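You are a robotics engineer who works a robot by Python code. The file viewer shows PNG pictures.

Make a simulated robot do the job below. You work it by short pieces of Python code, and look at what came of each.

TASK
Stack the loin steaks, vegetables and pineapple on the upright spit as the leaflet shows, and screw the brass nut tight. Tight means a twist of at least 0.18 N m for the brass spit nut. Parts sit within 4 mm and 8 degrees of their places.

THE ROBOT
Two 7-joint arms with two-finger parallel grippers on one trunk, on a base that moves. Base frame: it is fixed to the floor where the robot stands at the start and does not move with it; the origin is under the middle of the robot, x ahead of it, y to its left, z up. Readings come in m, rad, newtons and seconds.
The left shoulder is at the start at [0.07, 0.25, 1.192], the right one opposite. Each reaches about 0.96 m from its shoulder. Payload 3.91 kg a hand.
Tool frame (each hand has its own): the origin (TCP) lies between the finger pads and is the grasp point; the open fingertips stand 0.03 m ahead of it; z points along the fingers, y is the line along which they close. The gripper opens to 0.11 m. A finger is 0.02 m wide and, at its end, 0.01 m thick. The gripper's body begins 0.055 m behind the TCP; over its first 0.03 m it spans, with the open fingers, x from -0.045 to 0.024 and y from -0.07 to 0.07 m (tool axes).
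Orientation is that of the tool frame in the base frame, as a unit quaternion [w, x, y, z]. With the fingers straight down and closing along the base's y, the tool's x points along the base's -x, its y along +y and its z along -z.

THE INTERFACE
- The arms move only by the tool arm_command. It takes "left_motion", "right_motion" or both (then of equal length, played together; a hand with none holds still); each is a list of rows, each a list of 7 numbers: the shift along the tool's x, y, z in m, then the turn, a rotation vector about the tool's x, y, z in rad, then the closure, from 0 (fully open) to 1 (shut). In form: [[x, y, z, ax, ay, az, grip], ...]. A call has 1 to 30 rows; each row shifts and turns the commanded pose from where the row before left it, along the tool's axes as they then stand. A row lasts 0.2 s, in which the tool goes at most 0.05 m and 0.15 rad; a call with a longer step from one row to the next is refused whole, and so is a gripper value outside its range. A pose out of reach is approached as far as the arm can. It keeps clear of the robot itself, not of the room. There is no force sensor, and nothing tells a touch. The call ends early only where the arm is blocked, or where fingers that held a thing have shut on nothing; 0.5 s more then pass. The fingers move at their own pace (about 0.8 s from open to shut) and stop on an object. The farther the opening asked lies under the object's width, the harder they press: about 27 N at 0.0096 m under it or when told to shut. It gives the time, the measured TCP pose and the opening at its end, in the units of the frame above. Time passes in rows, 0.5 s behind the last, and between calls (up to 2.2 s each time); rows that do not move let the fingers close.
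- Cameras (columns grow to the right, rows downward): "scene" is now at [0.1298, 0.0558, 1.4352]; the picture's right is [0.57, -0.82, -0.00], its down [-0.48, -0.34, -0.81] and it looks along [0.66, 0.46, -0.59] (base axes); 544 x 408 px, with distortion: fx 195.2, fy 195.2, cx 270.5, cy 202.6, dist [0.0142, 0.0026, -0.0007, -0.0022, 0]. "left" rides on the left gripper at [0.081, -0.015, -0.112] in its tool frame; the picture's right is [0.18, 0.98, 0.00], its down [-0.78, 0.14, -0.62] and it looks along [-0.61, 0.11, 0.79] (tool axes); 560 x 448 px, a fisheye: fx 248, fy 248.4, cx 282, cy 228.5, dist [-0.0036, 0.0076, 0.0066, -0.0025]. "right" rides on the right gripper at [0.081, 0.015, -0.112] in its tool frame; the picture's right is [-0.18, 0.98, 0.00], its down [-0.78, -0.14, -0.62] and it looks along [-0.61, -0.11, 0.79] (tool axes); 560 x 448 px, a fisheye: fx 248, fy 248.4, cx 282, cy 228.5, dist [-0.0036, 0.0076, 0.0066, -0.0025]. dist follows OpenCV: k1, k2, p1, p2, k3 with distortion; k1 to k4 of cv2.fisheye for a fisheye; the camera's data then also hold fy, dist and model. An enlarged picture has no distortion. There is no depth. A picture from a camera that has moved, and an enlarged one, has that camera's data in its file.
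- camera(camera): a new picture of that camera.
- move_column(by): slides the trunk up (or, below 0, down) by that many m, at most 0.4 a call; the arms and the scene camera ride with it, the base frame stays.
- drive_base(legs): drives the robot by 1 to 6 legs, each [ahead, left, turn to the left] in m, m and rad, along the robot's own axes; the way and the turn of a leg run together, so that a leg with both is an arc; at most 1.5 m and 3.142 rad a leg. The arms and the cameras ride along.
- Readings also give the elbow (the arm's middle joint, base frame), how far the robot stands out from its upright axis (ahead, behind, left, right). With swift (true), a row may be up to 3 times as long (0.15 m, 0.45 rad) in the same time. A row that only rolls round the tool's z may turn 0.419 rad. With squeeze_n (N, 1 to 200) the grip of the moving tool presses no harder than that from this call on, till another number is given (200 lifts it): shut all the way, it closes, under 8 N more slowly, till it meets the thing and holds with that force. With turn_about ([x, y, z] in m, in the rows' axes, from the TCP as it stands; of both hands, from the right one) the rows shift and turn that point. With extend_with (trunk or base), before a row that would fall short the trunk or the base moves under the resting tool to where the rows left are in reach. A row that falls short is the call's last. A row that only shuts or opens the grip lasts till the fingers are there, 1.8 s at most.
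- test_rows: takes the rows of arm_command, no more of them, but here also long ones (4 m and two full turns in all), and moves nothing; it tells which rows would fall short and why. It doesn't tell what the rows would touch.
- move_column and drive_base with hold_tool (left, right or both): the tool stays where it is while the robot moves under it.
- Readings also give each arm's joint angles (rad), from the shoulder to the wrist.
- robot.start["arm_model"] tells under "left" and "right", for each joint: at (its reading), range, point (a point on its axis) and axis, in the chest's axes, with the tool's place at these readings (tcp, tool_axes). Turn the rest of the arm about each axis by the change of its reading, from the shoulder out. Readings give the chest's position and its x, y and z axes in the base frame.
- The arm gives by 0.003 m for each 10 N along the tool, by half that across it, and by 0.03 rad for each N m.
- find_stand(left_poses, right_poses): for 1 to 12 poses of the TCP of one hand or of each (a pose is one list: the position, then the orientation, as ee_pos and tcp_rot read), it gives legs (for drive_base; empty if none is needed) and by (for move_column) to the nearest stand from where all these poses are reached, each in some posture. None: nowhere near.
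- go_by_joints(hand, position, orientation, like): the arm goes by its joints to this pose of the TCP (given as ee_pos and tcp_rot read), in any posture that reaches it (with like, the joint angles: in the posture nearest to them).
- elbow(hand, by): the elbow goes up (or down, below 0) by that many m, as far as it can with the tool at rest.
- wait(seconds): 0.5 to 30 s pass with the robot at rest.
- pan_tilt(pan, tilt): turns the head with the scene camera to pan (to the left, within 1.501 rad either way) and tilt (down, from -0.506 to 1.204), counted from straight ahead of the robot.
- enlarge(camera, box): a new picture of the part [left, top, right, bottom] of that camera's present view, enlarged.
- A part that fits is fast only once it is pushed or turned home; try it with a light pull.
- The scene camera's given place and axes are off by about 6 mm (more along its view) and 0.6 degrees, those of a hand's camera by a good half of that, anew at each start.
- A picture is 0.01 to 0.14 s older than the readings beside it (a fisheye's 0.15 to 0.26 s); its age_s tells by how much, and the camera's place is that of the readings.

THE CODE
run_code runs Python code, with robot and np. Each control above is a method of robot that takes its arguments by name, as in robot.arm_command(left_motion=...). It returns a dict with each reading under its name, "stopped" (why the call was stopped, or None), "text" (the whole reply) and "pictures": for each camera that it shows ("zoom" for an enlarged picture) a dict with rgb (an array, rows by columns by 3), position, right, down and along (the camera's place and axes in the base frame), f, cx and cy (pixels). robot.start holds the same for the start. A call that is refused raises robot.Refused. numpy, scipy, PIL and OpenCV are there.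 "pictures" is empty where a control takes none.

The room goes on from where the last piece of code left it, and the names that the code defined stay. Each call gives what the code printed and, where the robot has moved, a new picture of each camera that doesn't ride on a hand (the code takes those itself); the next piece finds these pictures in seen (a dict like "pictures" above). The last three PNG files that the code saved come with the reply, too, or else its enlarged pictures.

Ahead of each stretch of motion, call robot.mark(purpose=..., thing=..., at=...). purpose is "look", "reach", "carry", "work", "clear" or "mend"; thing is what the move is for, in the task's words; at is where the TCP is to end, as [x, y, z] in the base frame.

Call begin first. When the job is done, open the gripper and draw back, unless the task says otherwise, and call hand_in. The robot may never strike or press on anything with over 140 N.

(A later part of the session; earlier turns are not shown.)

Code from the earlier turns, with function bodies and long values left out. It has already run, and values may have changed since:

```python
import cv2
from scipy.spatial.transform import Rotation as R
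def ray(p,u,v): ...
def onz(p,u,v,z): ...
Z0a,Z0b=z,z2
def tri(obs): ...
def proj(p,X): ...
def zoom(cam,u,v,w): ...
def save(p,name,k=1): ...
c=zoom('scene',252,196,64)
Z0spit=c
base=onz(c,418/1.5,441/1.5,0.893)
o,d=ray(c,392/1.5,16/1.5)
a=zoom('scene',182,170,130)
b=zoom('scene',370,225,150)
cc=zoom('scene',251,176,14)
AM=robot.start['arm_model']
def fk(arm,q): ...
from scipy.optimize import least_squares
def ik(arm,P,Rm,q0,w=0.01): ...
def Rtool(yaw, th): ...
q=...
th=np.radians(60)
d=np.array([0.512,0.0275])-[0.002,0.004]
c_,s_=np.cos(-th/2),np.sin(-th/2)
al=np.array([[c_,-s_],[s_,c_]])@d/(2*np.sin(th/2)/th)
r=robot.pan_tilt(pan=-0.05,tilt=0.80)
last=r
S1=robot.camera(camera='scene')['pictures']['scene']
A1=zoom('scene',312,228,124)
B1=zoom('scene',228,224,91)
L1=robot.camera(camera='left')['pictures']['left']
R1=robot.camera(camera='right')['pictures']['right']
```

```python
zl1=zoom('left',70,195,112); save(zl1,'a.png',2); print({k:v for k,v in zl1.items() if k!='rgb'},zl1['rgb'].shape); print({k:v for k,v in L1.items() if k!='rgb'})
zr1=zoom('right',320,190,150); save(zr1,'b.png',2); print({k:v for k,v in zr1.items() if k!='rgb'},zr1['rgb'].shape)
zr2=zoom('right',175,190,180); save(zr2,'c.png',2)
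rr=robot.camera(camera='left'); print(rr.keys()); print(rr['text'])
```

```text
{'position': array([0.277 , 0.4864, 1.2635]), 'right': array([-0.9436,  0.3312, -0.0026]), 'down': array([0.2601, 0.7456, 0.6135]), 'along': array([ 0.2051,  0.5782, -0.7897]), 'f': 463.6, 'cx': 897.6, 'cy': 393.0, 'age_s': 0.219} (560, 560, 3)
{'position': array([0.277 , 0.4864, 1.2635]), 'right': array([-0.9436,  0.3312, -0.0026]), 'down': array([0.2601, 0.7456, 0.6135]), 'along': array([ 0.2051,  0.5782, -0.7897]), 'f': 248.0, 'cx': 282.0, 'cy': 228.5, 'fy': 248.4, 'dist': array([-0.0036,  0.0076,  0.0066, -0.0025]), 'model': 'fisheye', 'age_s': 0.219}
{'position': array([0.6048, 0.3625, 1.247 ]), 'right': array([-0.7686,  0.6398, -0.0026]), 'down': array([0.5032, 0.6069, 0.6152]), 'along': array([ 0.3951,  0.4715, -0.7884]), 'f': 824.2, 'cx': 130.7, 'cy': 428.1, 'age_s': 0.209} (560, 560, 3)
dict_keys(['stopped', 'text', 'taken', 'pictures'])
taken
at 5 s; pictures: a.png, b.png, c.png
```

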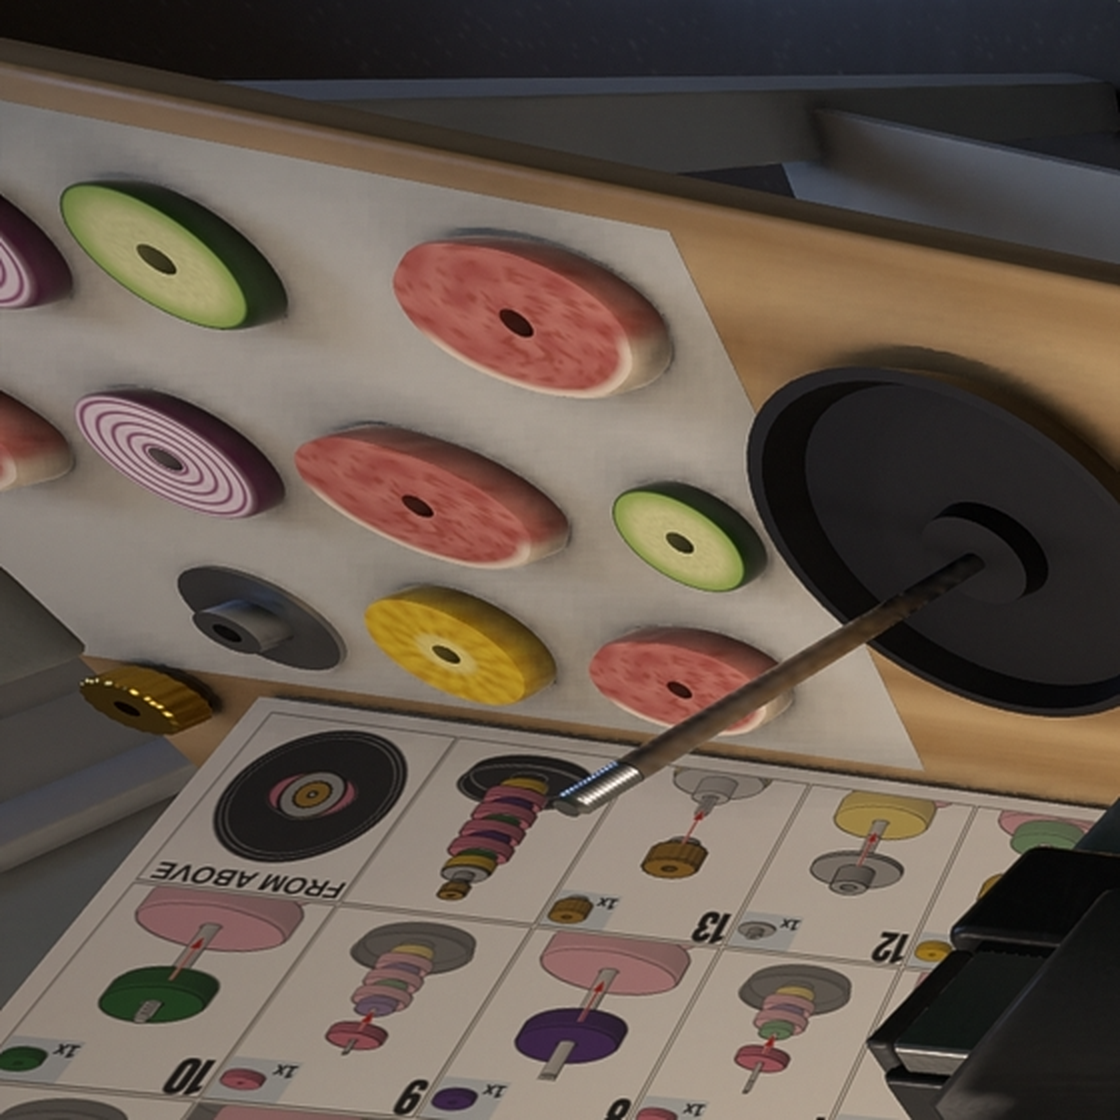

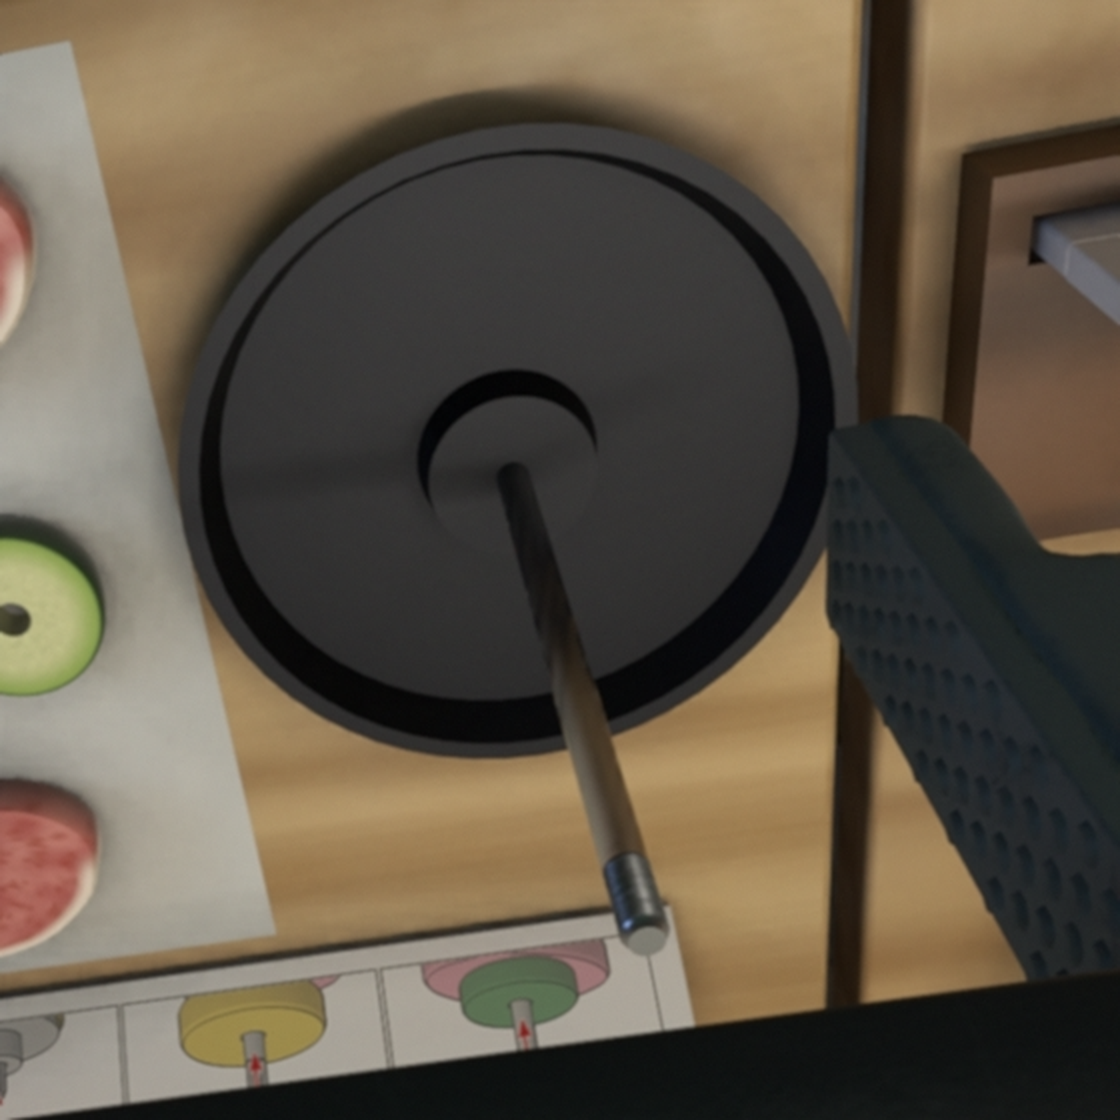

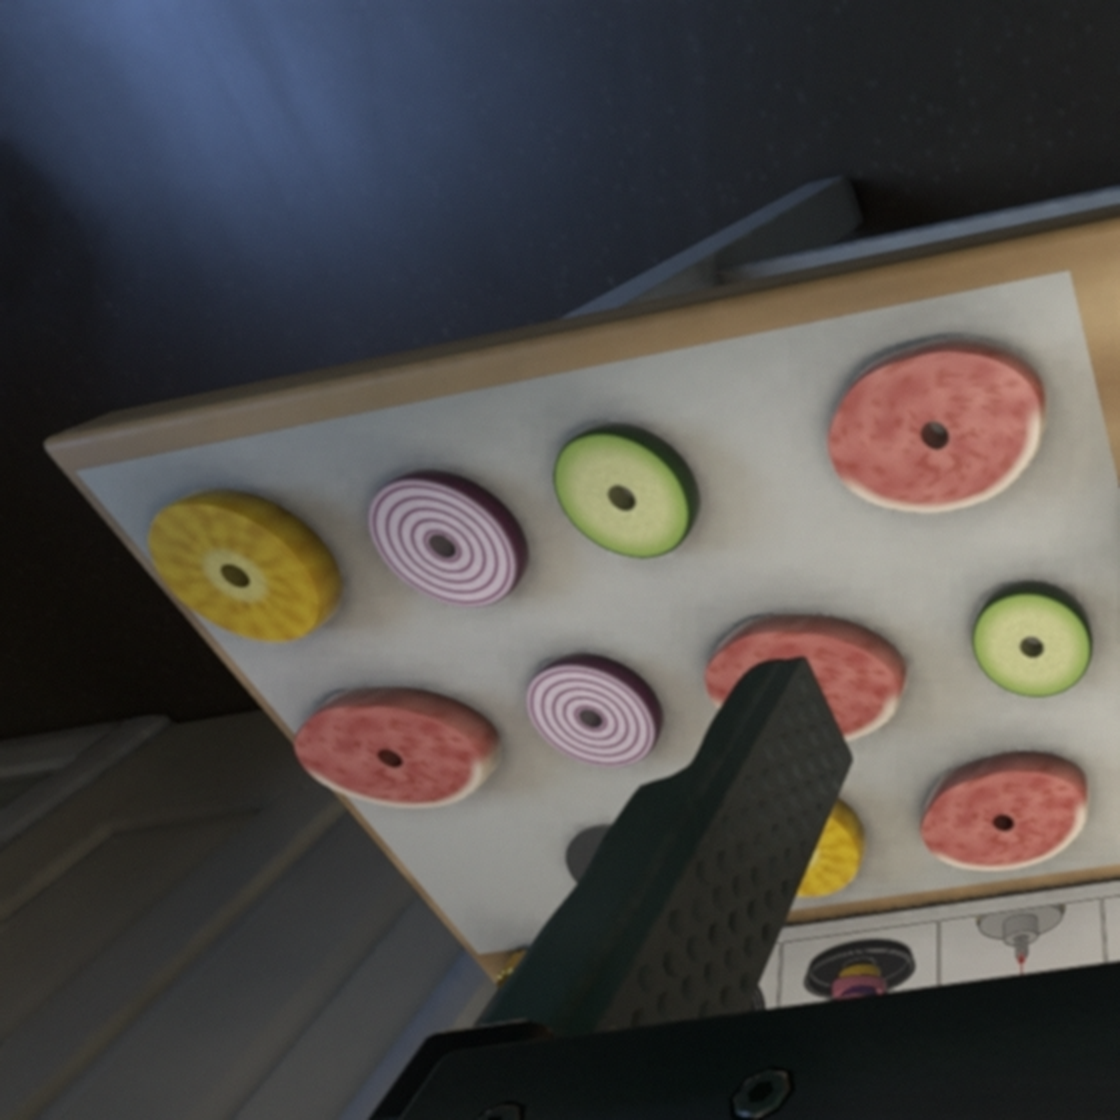

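```python
RW=R.from_euler('z',60,degrees=True).as_matrix()   # work frame -> base
def W(X): return np.array(X)@RW
def B(X): return np.array(X)@RW.T
def quat2R(q): return R.from_quat([q[1],q[2],q[3],q[0]]).as_matrix()
def pose(r,h='right'): return np.array(r[h+'_ee_pos'],float),quat2R(r[h+'_tcp_rot'])
OBS=[]   # (cam, stand, picture meta, point, u, v, sigma px)
def meta(p): return {k:v for k,v in p.items() if k!='rgb'}
def add(cam,st,p,k,d,sig=0.6):
    for n,(u,v) in d.items(): OBS.append((cam,st,meta(p),n,(u+.5)/k-.5,(v+.5)/k-.5,sig))
add('scene',1,A1,2,dict(st3=(234,243),pi1=(465,240),wash=(675,223),nut=(807,126),zu1=(156,407),st2=(399,394),on1=(639,395),st4=(867,379),st1=(191,602),zu2=(525,592),on2=(730,573),pi2=(956,571),pFL=(31,735),pBR=(875,176)))
add('scene',1,B1,2,dict(tip=(437,63),boss=(549,510),zu1=(1019,454),st1=(1067,722),pBL=(863,162)))
add('left',1,zl1,2,dict(zu2=(156,259),st1=(516,322),on1=(165,459),st2=(417,506),zu1=(679,543),wash=(227,633),pi1=(447,654),st3=(679,689),nut=(127,709),tip=(568,806),pFL=(669,231),pBL=(924,771),pBR=(81,656),boss=(972,560)),0.8)
add('right',1,zr1,2,dict(tip=(647,938),boss=(512,475),zu1=(12,620),pFL=(70,41),pBL=(275,934)))
add('right',1,zr2,2,dict(st1=(934,435),zu2=(622,497),on2=(442,545),pi2=(235,575),zu1=(1031,647),on1=(591,718),st4=(390,758),st3=(1003,823),pFL=(1070,271),pFR=(77,470),pBR=(479,955)))
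add('scene',0,Z0b,1,dict(st3=(228,153),pi1=(302,137),st2=(308,177),on1=(380,162),st4=(443,141),zu1=(232,200),st1=(279,240),zu2=(377,214),on2=(432,195)),1.2)
add('scene',0,Z0spit,1.5,dict(tip=(392,16),st3=(707,213),zu1=(716,344),pBL=(486,235),pFL=(757,597),boss=(418,441)),1.0)
CAL={c:np.zeros(6) for c in('scene','left','right')}; STN={}; PTS={}; FIX={}
def corr(p,cam,st=None,cal=None,stn=None):
    c=CAL[cam] if cal is None else cal
    M=np.stack([p['right'],p['down'],p['along']],1); U,_,Vt=np.linalg.svd(M); M=U@Vt
    pos=np.array(p['position'])+M@c[:3]; M=M@R.from_rotvec(c[3:]).as_matrix()
    s=stn if stn is not None else STN.get((cam,st))
    if s is not None: pos=pos+s[:3]; M=R.from_rotvec(s[3:]).as_matrix()@M
    q=dict(p); q.update(position=pos,right=M[:,0],down=M[:,1],along=M[:,2]); return q
SAME=[('st1','st2'),('st1','st3'),('st1','st4'),('zu1','zu2'),('on1','on2'),('pi1','pi2'),('pFL','pFR'),('pFL','pBL'),('pFL','pBR')]
def bundle(verbose=True):
    names=sorted({o[3] for o in OBS if o[3] not in FIX}); sts=sorted({(o[0],o[1]) for o in OBS},key=str); cams=list(CAL)
    for n in names:
        if n not in PTS: PTS[n]=tri([(o[2],o[4],o[5]) for o in OBS if o[3]==n])[0]
    x0=np.concatenate([CAL[c] for c in cams]+[STN.get(s,np.zeros(6)) for s in sts]+[PTS[n] for n in names])
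    def un(x):
        C={c:x[6*i:6*i+6] for i,c in enumerate(cams)}; S={s:x[18+6*i:24+6*i] for i,s in enumerate(sts)}
        o=18+6*len(sts); P={n:x[o+3*i:o+3*i+3] for i,n in enumerate(names)}; return C,S,P
    def f(x):
        C,S,P=un(x); res=[]; cache={}
        for cam,st,p,n,u,v,sg in OBS:
            key=(cam,st,p['f'],p['cx'],p['cy'])
            if key not in cache: cache[key]=corr(p,cam,cal=C[cam],stn=S[(cam,st)])
            res.append((proj(cache[key],FIX[n] if n in FIX else P[n])-[u,v])/sg)
        for c in cams: res.append(C[c]/(np.array([.004,.004,.006,.007,.007,.007])*(1 if c=='scene' else .6)))
        for s in sts: res.append(S[s]/(np.array([.003,.003,.001,.001,.001,.003]) if s[1]==0 else np.array([.0004]*3+[.0015]*3)))
        res.append(np.array([(P[a][2]-P[b][2])/0.0002 for a,b in SAME]))
        res.append((P['tip'][:2]-P['boss'][:2])/0.0003)
        return np.concatenate(res)
    s=least_squares(f,x0,x_scale=1e-3,loss='soft_l1',f_scale=2.)
    C,S,P=un(s.x); CAL.update(C); STN.update(S); PTS.update(P)
    e=s.fun[:2*len(OBS)].reshape(-1,2)
    cov=np.linalg.inv(s.jac.T@s.jac); sd=un(np.sqrt(np.diag(cov)))
    if verbose:
        print('rms',np.sqrt((e**2).mean()),[(o[0],o[1],o[3],r_.round(1)) for o,r_ in zip(OBS,e) if np.abs(r_).max()>2.5])
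        for c in cams: print(c,CAL[c],sd[0][c])
        for n in names: print(n,W(PTS[n]),sd[2][n])
bundle()
for a_,b_ in(('pFL','pFR'),('pBL','pBR'),('pFL','pBL')):
    d=W(PTS[b_]-PTS[a_]); print(np.degrees(np.arctan2(d[1],d[0])),np.linalg.norm(d))
# finger corners overlay
def draw(p,X,k,img=None,col=(0,255,255),line=False):
    if img is None: img=cv2.resize(np.asarray(p['rgb']).astype('uint8'),None,fx=k,fy=k,interpolation=cv2.INTER_CUBIC)
    uv=np.atleast_2d(proj(p,X)); uv=(uv+.5)*k-.5
    if line: cv2.polylines(img,[np.round(uv*16).astype(np.int32)],False,col,1,cv2.LINE_AA,4)
    else:
        for u,v in uv: cv2.circle(img,(int(round(u*16)),int(round(v*16))),24,col,-1,cv2.LINE_AA,4)
    return img
P_,R_=pose(last)
fc=np.array([[sx*.01,sy*y,.03] for sx in(1,-1) for sy in(1,-1) for y in(.055,.065)])
save(draw(corr(B1,'scene',1),fc@R_.T+P_,2),'a.png'); save(draw(corr(zr1,'right',1),fc@R_.T+P_,2),'b.png'); save(draw(corr(zr2,'right',1),fc@R_.T+P_,2),'c.png')
```

```text
rms 112.24127960708496 [('scene', 1, 'pBR', array([ 3. , -1.3])), ('scene', 1, 'boss', array([-2.8,  2.8])), ('left', 1, 'zu2', array([ 0.7, -2.5])), ('left', 1, 'pBL', array([0.2, 2.6])), ('right', 1, 'tip', array([-0.2, 29.8])), ('right', 1, 'pFR', array([  -0.1, 1269.4])), ('right', 1, 'pBR', array([ 3.8, -7.4])), ('scene', 0, 'tip', array([1.5, 5.5])), ('scene', 0, 'pBL', array([-2.9, -2.4]))]
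scene [-0.0041  0.006  -0.0092  0.0188  0.022  -0.0103] [0.0029 0.0026 0.0036 0.0035 0.0051 0.0035]
left [ 0.0005  0.0031  0.0013 -0.0128 -0.0002 -0.02  ] [0.0021 0.0023 0.0026 0.0035 0.003  0.0045]
right [-0.0025 -0.002  -0.001  -0.0548 -0.0196 -0.0021] [0.0022 0.0022 0.0026 0.0073 0.0051 0.0034]
boss [ 0.8136 -0.3266  0.884 ] [0.0038 0.0029 0.0037]
nut [ 0.9922 -0.7782  0.8858] [0.0091 0.0042 0.0039]
on1 [ 0.841  -0.6617  0.8751] [0.0066 0.0035 0.0038]
on2 [ 0.7549 -0.6745  0.8751] [0.0061 0.0034 0.0038]
pBL [ 0.974  -0.4149  0.8633] [0.0055 0.004  0.0038]
pBR [ 0.9819 -0.8172  0.8633] [0.0097 0.0042 0.0038]
pFL [ 0.7048 -0.4115  0.8633] [0.0039 0.0028 0.0038]
pFR [-927821.5042  937746.1657       0.8633] [2.3383e+11 6.1323e+10 3.7901e-03]
pi1 [ 0.9257 -0.6027  0.8792] [0.0066 0.0037 0.0038]
pi2 [ 0.7507 -0.7598  0.8792] [0.0069 0.0038 0.0038]
st1 [ 0.7447 -0.4695  0.8803] [0.0043 0.0029 0.0037]
st2 [ 0.839  -0.5603  0.8803] [0.0056 0.0033 0.0037]
st3 [ 0.9248 -0.4995  0.8803] [0.0057 0.0036 0.0037]
st4 [ 0.8429 -0.7581  0.8804] [0.0076 0.0037 0.0037]
tip [ 0.8105 -0.3215  1.0576] [0.0033 0.0028 0.0028]
wash [ 0.9342 -0.7     0.8801] [0.0077 0.0038 0.0039]
zu1 [ 0.8379 -0.4612  0.876 ] [0.0048 0.0032 0.0037]
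zu2 [ 0.7486 -0.5943  0.876 ] [0.0053 0.0032 0.0037]
134.69520338825055 1319175.0052709577
-88.87074304319829 0.40247545015197583
-0.7219803931607889 0.26916999326079694
at 5 s; pictures: a.png, b.png, c.png
```

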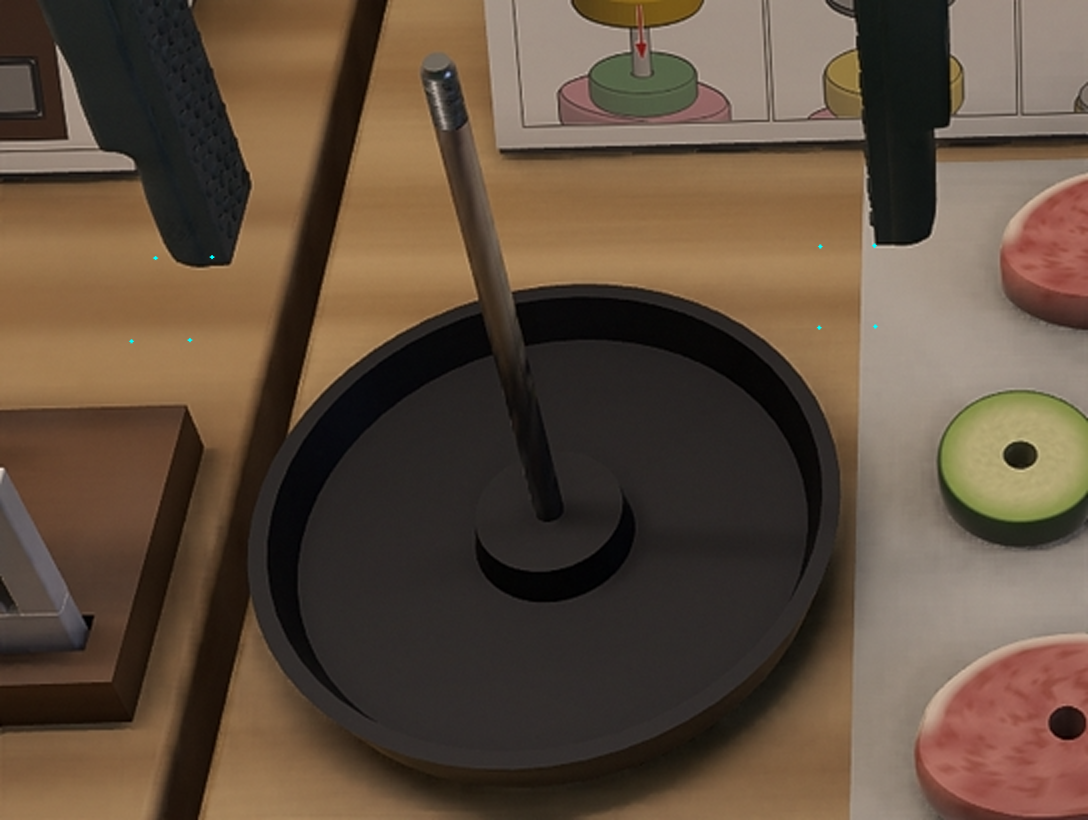

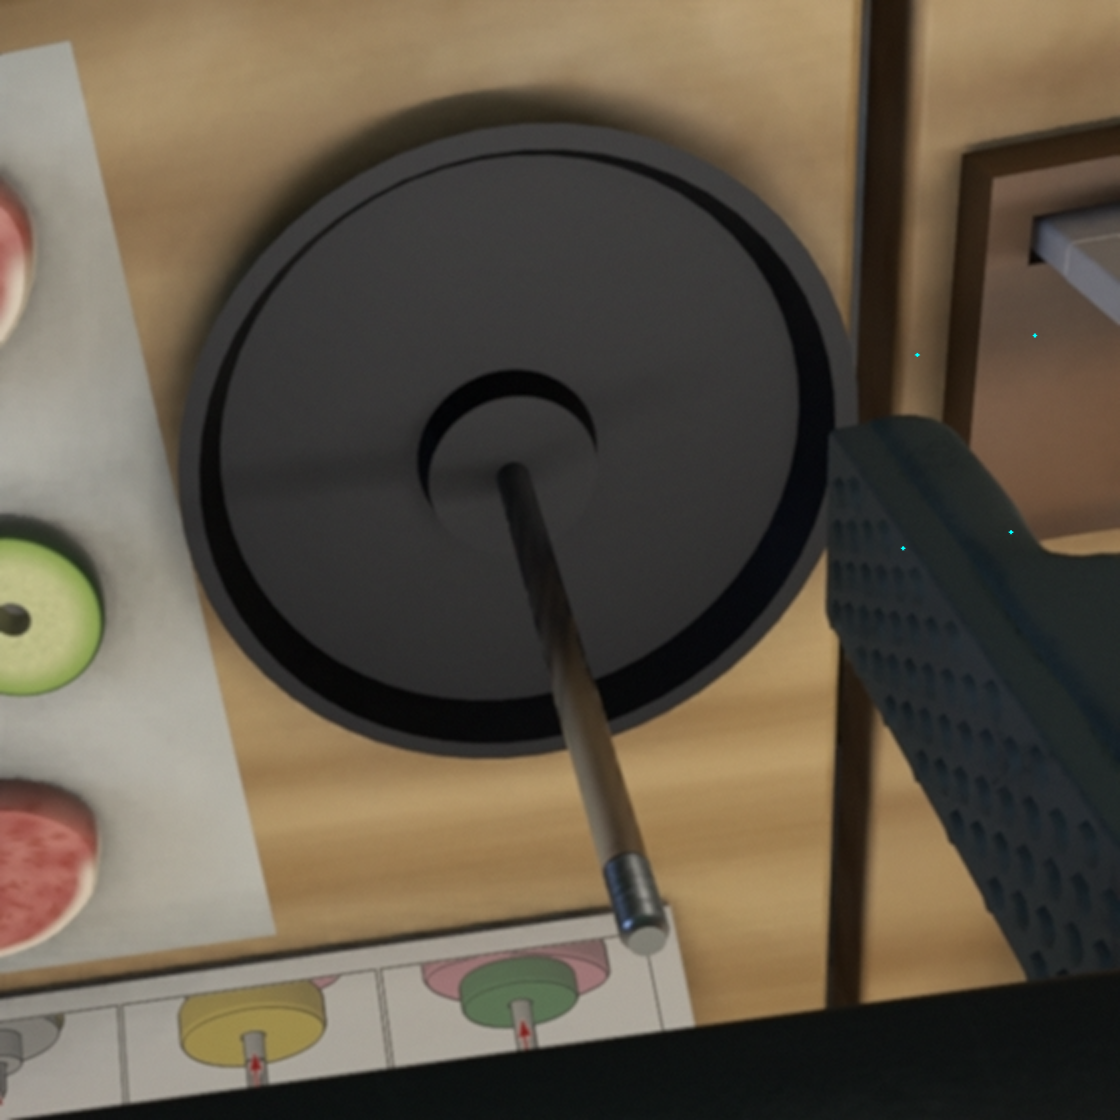

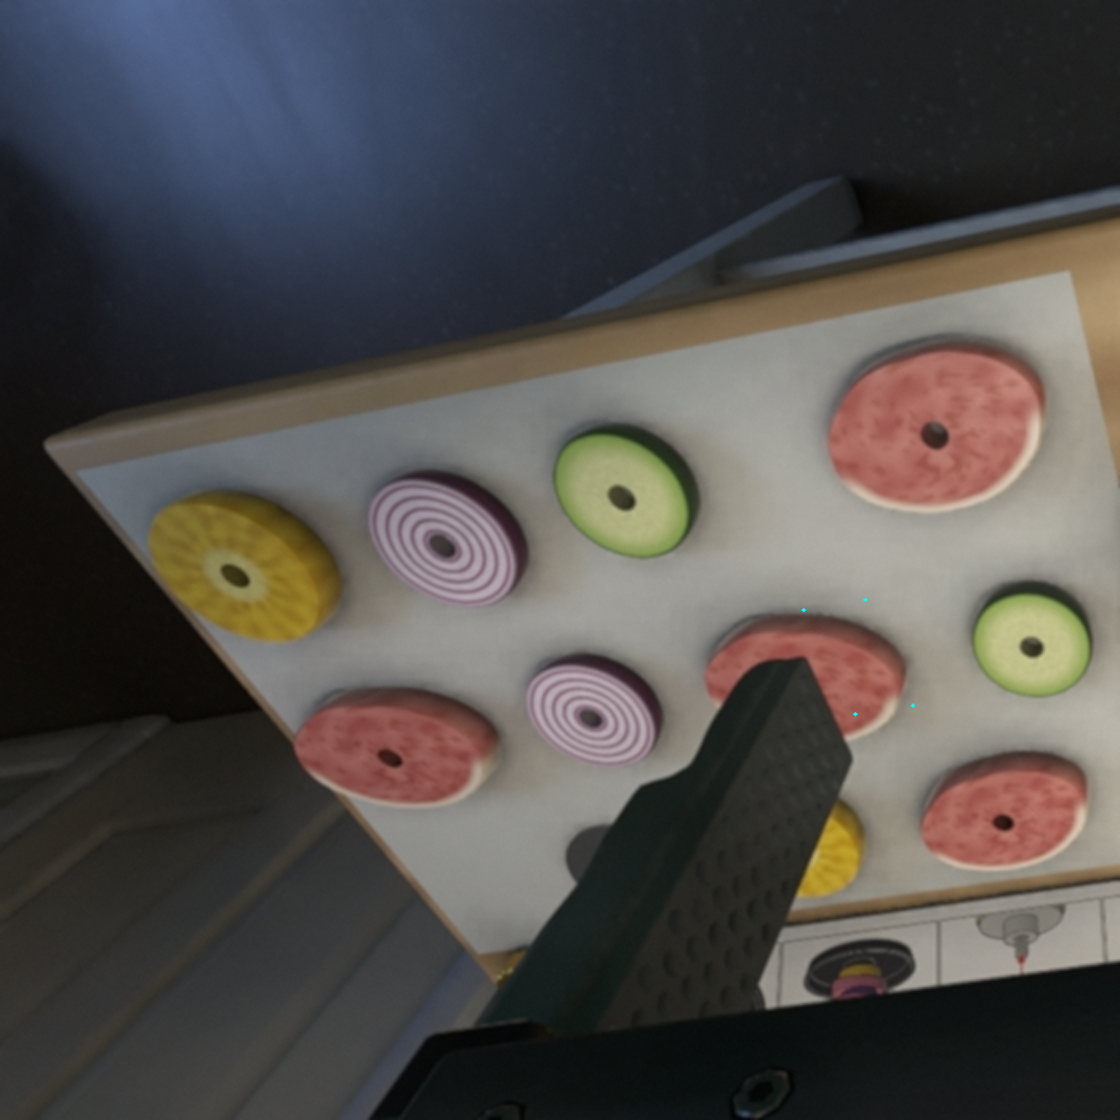

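```python
OBS[:]=[o for o in OBS if o[3]!='pFR']; SAME[:]=[s for s in SAME if 'pFR' not in s]
for c in CAL: CAL[c]=np.zeros(6)
STN.clear(); PTS.clear()
bundle()
for nm,v in dict(fa=(.01,.055,.03),fb=(-.01,.055,.03),fc=(.01,-.055,.03),fd=(-.01,-.055,.03)).items():
    FIX[nm+'1']=R_@v+P_
    print(nm,[(proj(corr(p,c,1),FIX[nm+'1'])*2+.5).round() for p,c in((B1,'scene'),(zr1,'right'),(zr2,'right'))])
add('right',1,zr1,2,dict(fa1=(830,428),fb1=(827,622)),2.)
add('right',1,zr2,2,dict(fc1=(805,657),fd1=(852,762)),1.5)
add('scene',1,B1,2,dict(fa1=(231,264),fb1=(252,183),fc1=(875,245)),1.5)
bundle()
for a_,b_ in(('pBL','pBR'),('pFL','pBL')):
    d=W(PTS[b_]-PTS[a_]); print(np.degrees(np.arctan2(d[1],d[0])),np.linalg.norm(d))
```

```text
rms 0.4467780024492561 []
scene [ 0.0016  0.0075  0.0007  0.      0.0015 -0.0065] [0.0025 0.0023 0.0029 0.0023 0.0031 0.0028]
left [ 0.0015 -0.0001  0.0001  0.0001  0.0087 -0.0001] [0.0021 0.0018 0.0024 0.0023 0.0027 0.0028]
right [-0.0003  0.0019 -0.0009  0.0038 -0.0007  0.0106] [0.0019 0.0019 0.0024 0.0027 0.0027 0.0032]
boss [ 0.7945 -0.3131  0.8816] [0.0024 0.0022 0.0034]
nut [ 0.9549 -0.7404  0.8814] [0.0053 0.0029 0.0036]
on1 [ 0.8148 -0.6337  0.8724] [0.004  0.0025 0.0036]
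on2 [ 0.7338 -0.6485  0.8724] [0.0039 0.0025 0.0036]
pBL [ 0.9425 -0.3966  0.8618] [0.0032 0.0028 0.0036]
pBR [ 0.9425 -0.773   0.8618] [0.0054 0.0029 0.0036]
pFL [ 0.6868 -0.3961  0.8618] [0.0024 0.0021 0.0036]
pi1 [ 0.8959 -0.5769  0.8761] [0.004  0.0026 0.0035]
pi2 [ 0.7295 -0.7289  0.8762] [0.0043 0.0027 0.0035]
st1 [ 0.7261 -0.4526  0.8776] [0.0028 0.0022 0.0035]
st2 [ 0.8147 -0.5381  0.8776] [0.0035 0.0024 0.0035]
st3 [ 0.8963 -0.4785  0.8776] [0.0034 0.0025 0.0035]
st4 [ 0.8154 -0.7236  0.8776] [0.0046 0.0027 0.0035]
tip [ 0.7945 -0.3129  1.0517] [0.0023 0.0022 0.0026]
wash [ 0.9023 -0.6687  0.8763] [0.0046 0.0027 0.0036]
zu1 [ 0.8149 -0.4432  0.8736] [0.003  0.0023 0.0035]
zu2 [ 0.7283 -0.5724  0.8736] [0.0034 0.0024 0.0035]
fa [array([226., 274.]), array([839., 412.]), array([1570.,  512.])]
fb [array([247., 191.]), array([834., 603.]), array([1566.,  636.])]
fc [array([860., 254.]), array([-301.,  613.]), array([828., 643.])]
fd [array([861., 172.]), array([-227.,  776.]), array([876., 749.])]
rms 0.47049423373379856 []
scene [-0.0009  0.009   0.0062 -0.0011  0.0009 -0.0066] [0.0012 0.0012 0.0015 0.0022 0.0027 0.0023]
left [ 0.0011 -0.0015  0.0037  0.0002  0.0095  0.0002] [0.0017 0.0012 0.0015 0.0023 0.0025 0.0024]
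right [ 0.0017 -0.0004  0.0028  0.0038 -0.0002  0.0105] [0.0006 0.0006 0.0007 0.0026 0.0025 0.0026]
boss [ 0.7941 -0.3111  0.8796] [0.0006 0.0012 0.0019]
nut [ 0.9535 -0.7354  0.8793] [0.0031 0.0015 0.0021]
on1 [ 0.8144 -0.6296  0.8704] [0.002  0.0011 0.002 ]
on2 [ 0.7341 -0.6443  0.8704] [0.0019 0.001  0.002 ]
pBL [ 0.9412 -0.3939  0.8599] [0.0014 0.0017 0.002 ]
pBR [ 0.9412 -0.7677  0.8599] [0.0031 0.0015 0.002 ]
pFL [ 0.6872 -0.3936  0.8599] [0.0007 0.0008 0.002 ]
pi1 [ 0.8949 -0.5731  0.8741] [0.002  0.0013 0.002 ]
pi2 [ 0.7298 -0.7242  0.8741] [0.0022 0.0012 0.002 ]
st1 [ 0.7263 -0.4497  0.8757] [0.0009 0.0008 0.0019]
st2 [ 0.8143 -0.5346  0.8757] [0.0016 0.0011 0.0019]
st3 [ 0.8953 -0.4754  0.8757] [0.0015 0.0014 0.0019]
st4 [ 0.815  -0.7188  0.8757] [0.0024 0.0012 0.0019]
tip [ 0.7942 -0.311   1.0488] [0.0005 0.0011 0.0011]
wash [ 0.9013 -0.6642  0.8743] [0.0025 0.0013 0.0021]
zu1 [ 0.8145 -0.4403  0.8717] [0.0011 0.0011 0.0019]
zu2 [ 0.7285 -0.5687  0.8717] [0.0015 0.0009 0.0019]
-90.00250535909487 0.3738078894519598
-0.0817747865844073 0.25397496931359526
at 5 s; pictures: none, as the robot has not moved
```

```python
def rect(p,c,half,res,):
    # top view round work-frame point c; picture up = +X, right = -Y
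    n=int(2*half/res); g=(np.arange(n)-(n-1)/2)*res
    YY,XX=np.meshgrid(-g,-g); X=np.stack([XX+c[0],YY+c[1],np.full_like(XX,c[2])],-1).reshape(-1,3)
    uv=proj(p,B(X)).reshape(n,n,2).astype('float32')
    return cv2.remap(np.asarray(p['rgb']).astype('uint8'),uv[...,0],uv[...,1],cv2.INTER_CUBIC)
def look(cam,Xw,w,st=None):
    full=robot.camera(camera=cam)['pictures'][cam]
    u,v=proj(corr(full,cam,st),B(Xw))
    h=w*(0.75 if cam=='scene' else 1.0)
    return robot.enlarge(camera=cam,box=[float(u-w/2),float(v-h/2),float(u+w/2),float(v+h/2)])['pictures']['zoom']
tiles=[];ZP={}
for n in ['st1','st2','st3','st4','pi1','pi2','zu1','zu2','on1','on2','wash','nut']:
    p=corr(look('scene',W(PTS[n]),34,1),'scene',1); ZP[n]=p
    t=rect(p,W(PTS[n]),0.045,0.00025)
    for k in range(-4,5):
        for j in range(-4,5): cv2.circle(t,(180+k*40,180+j*40),1,(0,255,255),-1)
    cv2.putText(t,n,(5,20),0,.6,(255,255,0),1); tiles.append(t)
save(np.vstack([np.hstack(tiles[i:i+4]) for i in(0,4,8)]),'a.png')
p=zoom('scene',308,189,56); save(p,'b.png',2); LF=p
save(zoom('scene',268,189,50),'c.png',2)
```

```text
at 5 s; pictures: a.png, b.png, c.png
```

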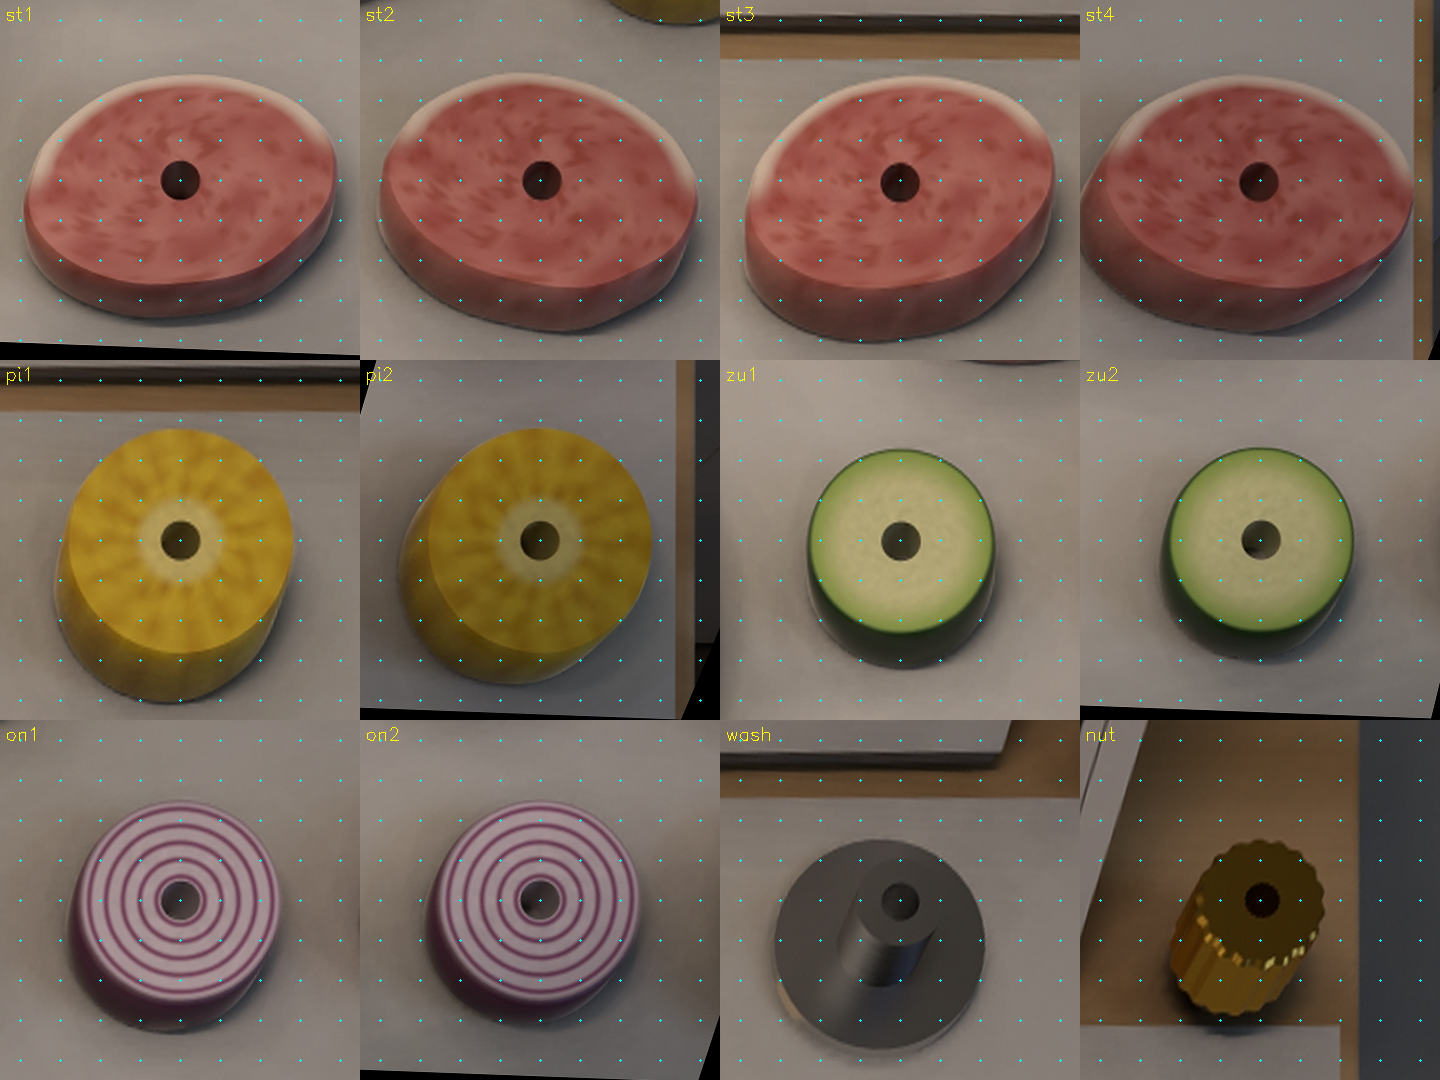

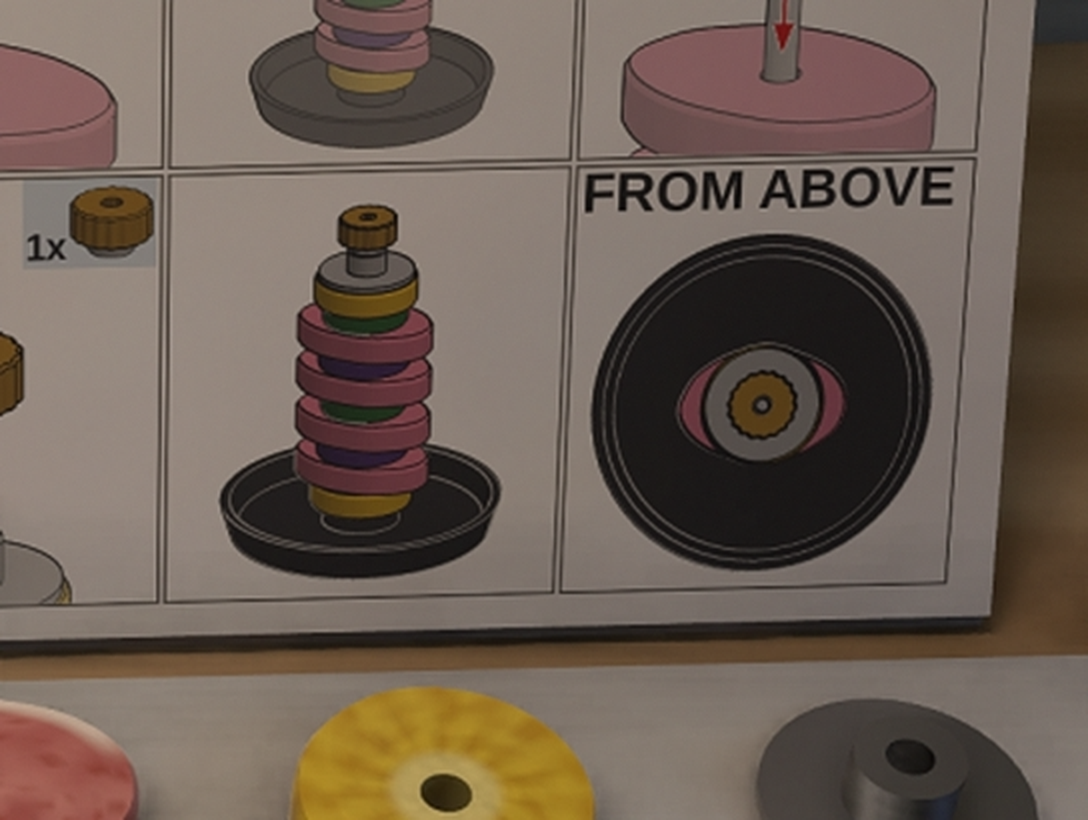

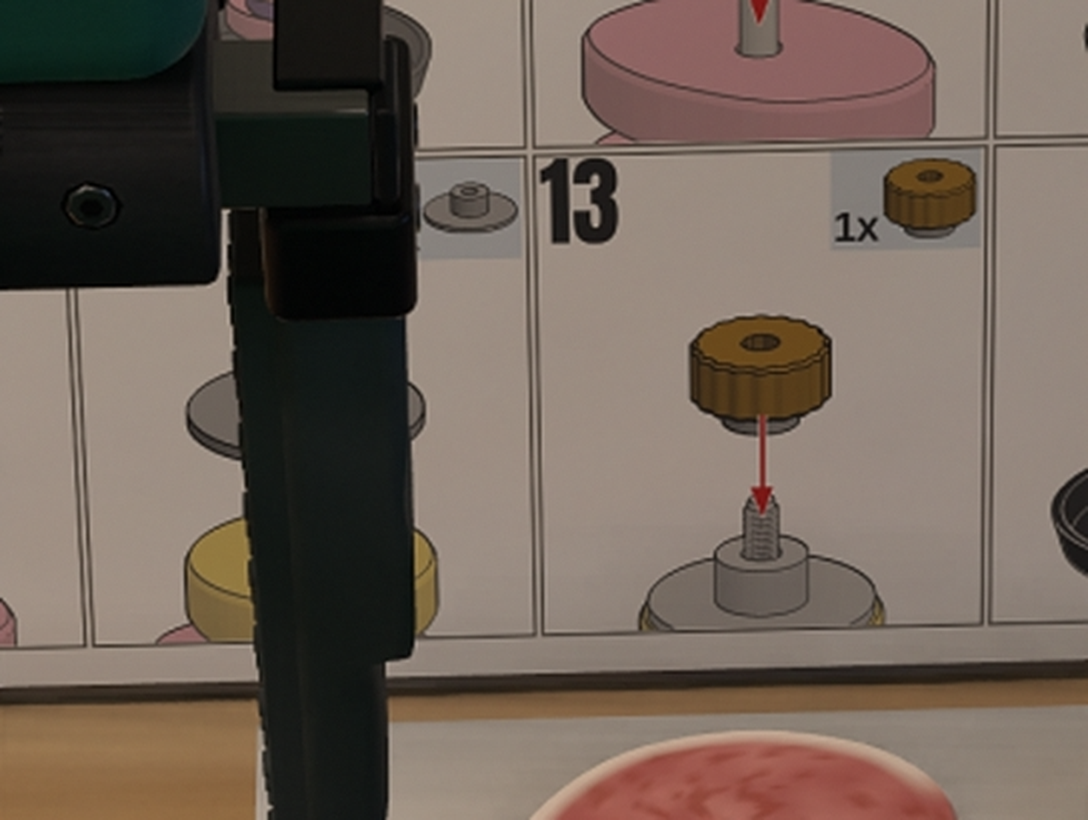

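```python
from scipy.ndimage import map_coordinates, gaussian_filter
from scipy.optimize import minimize
from scipy.spatial.transform import Slerp
def ell(c,a,b,yaw,t,Rm=np.eye(3)):
    # long axis along heading 90+yaw (work frame)
    y=np.radians(90+yaw); e1=np.array([np.cos(y),np.sin(y),0]); e2=np.array([-np.sin(y),np.cos(y),0])
    return np.array(c)+(np.outer(a*np.cos(t),e1)+np.outer(b*np.sin(t),e2))@Rm.T
def fit_steak(p,c,y0=0,t=np.linspace(0,2*np.pi,180,endpoint=False)):
    im=gaussian_filter(np.asarray(p['rgb']).astype(float),(1,1,0))
    def sc(x):
        cc=np.array(c)+[x[0]*1e-3,x[1]*1e-3,0]; v=[]
        for d in(-.0005,.0005):
            uv=proj(p,B(ell(cc,x[3]*1e-3+d,x[4]*1e-3+d,x[2],t)))
            v.append(np.stack([map_coordinates(im[...,k],[uv[:,1],uv[:,0]],order=1) for k in range(3)],1))
        return -np.sqrt(np.linalg.norm(v[0]-v[1],axis=1)).mean()
    y=min(np.arange(y0-20,y0+20,1.),key=lambda y:sc([0,0,y,39,26]))
    x0=np.array([0,0,y,39,26.]); s=minimize(sc,x0,method='Nelder-Mead',options=dict(initial_simplex=np.vstack([x0,x0+np.eye(5)*.5]))); return s.x,s.fun
YAW={}
for n in('st1','st2','st3','st4'):
    x,f_=fit_steak(ZP[n],W(PTS[n])); YAW[n]=x[2]; print(n,x,f_)
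p0=corr(Z0a,'scene',0)
for bot,top in(((126,402),(51,80)),((504,316),(453,29))):
    b_=W(onz(p0,*bot,0.863)); o,d=ray(p0,*top); o,d=W(o),W(d); t_=o+d*(b_[1]-o[1])/d[1]; print(b_,t_,np.degrees(np.arctan2(t_[0]-b_[0],t_[2]-b_[2])))
print('leaflet BR',W(onz(corr(LF,'scene',1),989/2,616/2,0.863)))
def Rt(hd,th): return R.from_euler('z',hd,degrees=True).as_matrix()@R.from_euler('y',-th,degrees=True).as_matrix()@np.diag([1.,-1,-1])
def cur(h='right'):
    P,Rm=pose(last,h); return W(P),RW.T@Rm
def clos(w): return float(np.clip(1-w/0.11,0,1))
def rows_from(poses,grips,start):
    P,Rm=start; rows=[]
    for (p,r),g in zip(poses,grips):
        rows.append([float(v) for v in np.r_[Rm.T@(p-P),R.from_matrix(Rm.T@r).as_rotvec(),g]]); P,Rm=p,r
    return rows
def path(wps,start,step=0.04,rot=0.13,rnd=0.6):
    pts=[start]+list(wps); Ps=np.array([p for p,_ in pts]); Rs=R.from_matrix(np.array([r for _,r in pts]))
    seg=[max(np.linalg.norm(Ps[i+1]-Ps[i])/step,(Rs[i].inv()*Rs[i+1]).magnitude()/rot,1e-3) for i in range(len(pts)-1)]
    T=np.r_[0,np.cumsum(seg)]; sl=Slerp(T,Rs)
    n=int(np.ceil(T[-1]+1.2)); w=np.ones(n); w[0]=.5; w[-1]=.35
    s=np.cumsum(w)/w.sum()*T[-1]; out=[]
    for t in s:
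        t=min(t,T[-1]); h=min(rnd,t,T[-1]-t); ts=np.clip(np.linspace(t-h,t+h,9),0,T[-1])
        out.append((np.array([np.interp(ts,T,Ps[:,k]).mean() for k in range(3)]),sl(ts).mean().as_matrix()))
    return out
GR={'right':0.0,'left':0.0}
def run(poses,g=None,test=False,h='right',**kw):
    global last
    g=GR[h] if g is None else g
    gs=list(g) if np.ndim(g) else [g]*len(poses)
    rows=rows_from(poses,gs,cur(h))
    if test: print(len(rows),robot.test_rows(**{h+'_motion':rows})['text']); return
    r=robot.arm_command(**{h+'_motion':rows},**kw); last=r; GR[h]=gs[-1]
    P,Rm=cur(h); print(len(rows),'rows; stop',r['stopped'],'| pos',P,'err mm',((P-poses[-1][0])*1e3).round(1),'rot err',R.from_matrix(Rm@poses[-1][1].T).as_rotvec(),'w',r[h+'_grip_width'],'q',r[h+'_joint angles'],'elbow',W(r[h+'_elbow']),'chest',r['chest position'])
    extra=[l for l in r['text'].splitlines() if l.split(':')[0] not in robot.start]
    if extra: print(extra)
    return r
ZT=0.860; CA=np.array([-.01,0,.03])
def grasp_pose(n,hd,th,lift=0.0025):
    Rm=Rt(hd,th); c=W(PTS[n]).copy(); c[2]=ZT+lift
    return c-Rm@CA,Rm
G=grasp_pose('pi2',90,47); print(G[0],cur()[0])
up=np.array([0,0,1.])
ps=path([(G[0]+up*0.045,G[1])],cur()); run(ps,clos(0.074),test=True)
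```

```text
st1 [-0.0434 -0.2135  7.9721 38.4753 26.0253] -6.9571827853595325
st2 [-0.1583 -0.6592 -9.387  38.364  26.0639] -5.91578985482473
st3 [-0.6425 -0.157  11.6791 38.3398 26.0817] -6.4583805974587625
st4 [-0.4928  0.2068 -6.5271 38.433  26.1058] -5.5440936310415205
[ 0.9524 -0.2759  0.863 ] [ 1.0983 -0.2759  1.1223] 29.355603260666363
[ 0.948  -0.6932  0.863 ] [ 1.0968 -0.6932  1.1234] 29.75902428516552
leaflet BR [ 0.949  -0.6945  0.863 ]
[ 0.7298 -0.7393  0.8903] [ 0.6962 -0.3564  1.1355]
15 every row is in reach
at 5 s; pictures: scene
```

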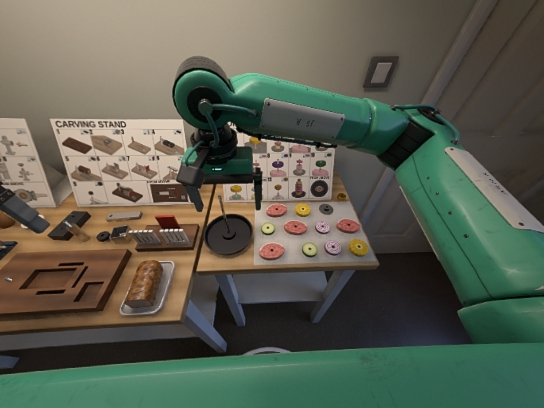

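```python
robot.mark(purpose='reach',thing='first pineapple slice',at=B(G[0]).tolist())
ps=path([(G[0]+up*0.045,G[1])],cur()); run(ps,np.linspace(0,clos(0.076),len(ps)))
pr=look('right',W(PTS['pi2']),190); save(pr,'a.png',2)
pr2=look('right',[0.8,-0.5,0.88],250); save(pr2,'b.png',2)
psn=look('scene',W(PTS['pi2'])+up*0.03,91); save(psn,'c.png',2)
print({k:v for k,v in psn.items() if k!='rgb'})
```

```text
15 rows; stop None | pos [ 0.7286 -0.7408  0.9366] err mm [-1.2 -1.5  1.3] rot err [-0.0018 -0.0023 -0.0001] w 0.0749 q [0.932, 1.419, -1.222, 2.021, -0.981, 0.981, -1.29] elbow [ 0.4205 -1.0711  1.1496] chest [0.5126, 0.0284, 1.1904]
["right joints allow a turn about the tool's z of: [4.363, -1.745]"]
Traceback (most recent call last):
  File "code14", line 4, in <module>
    pr2=look('right',[0.8,-0.5,0.88],250); save(pr2,'b.png',2)
  File "code12", line 11, in look
    return robot.enlarge(camera=cam,box=[float(u-w/2),float(v-h/2),float(u+w/2),float(v+h/2)])['pictures']['zoom']
           ~~~~~~~~~~~~~^^^^^^^^^^^^^^^^^^^^^^^^^^^^^^^^^^^^^^^^^^^^^^^^^^^^^^^^^^^^^^^^^^^^^^
Refused: -100.19049340840749 is not a number from 0 to 448
at 9 s; pictures: scene, a.png
```

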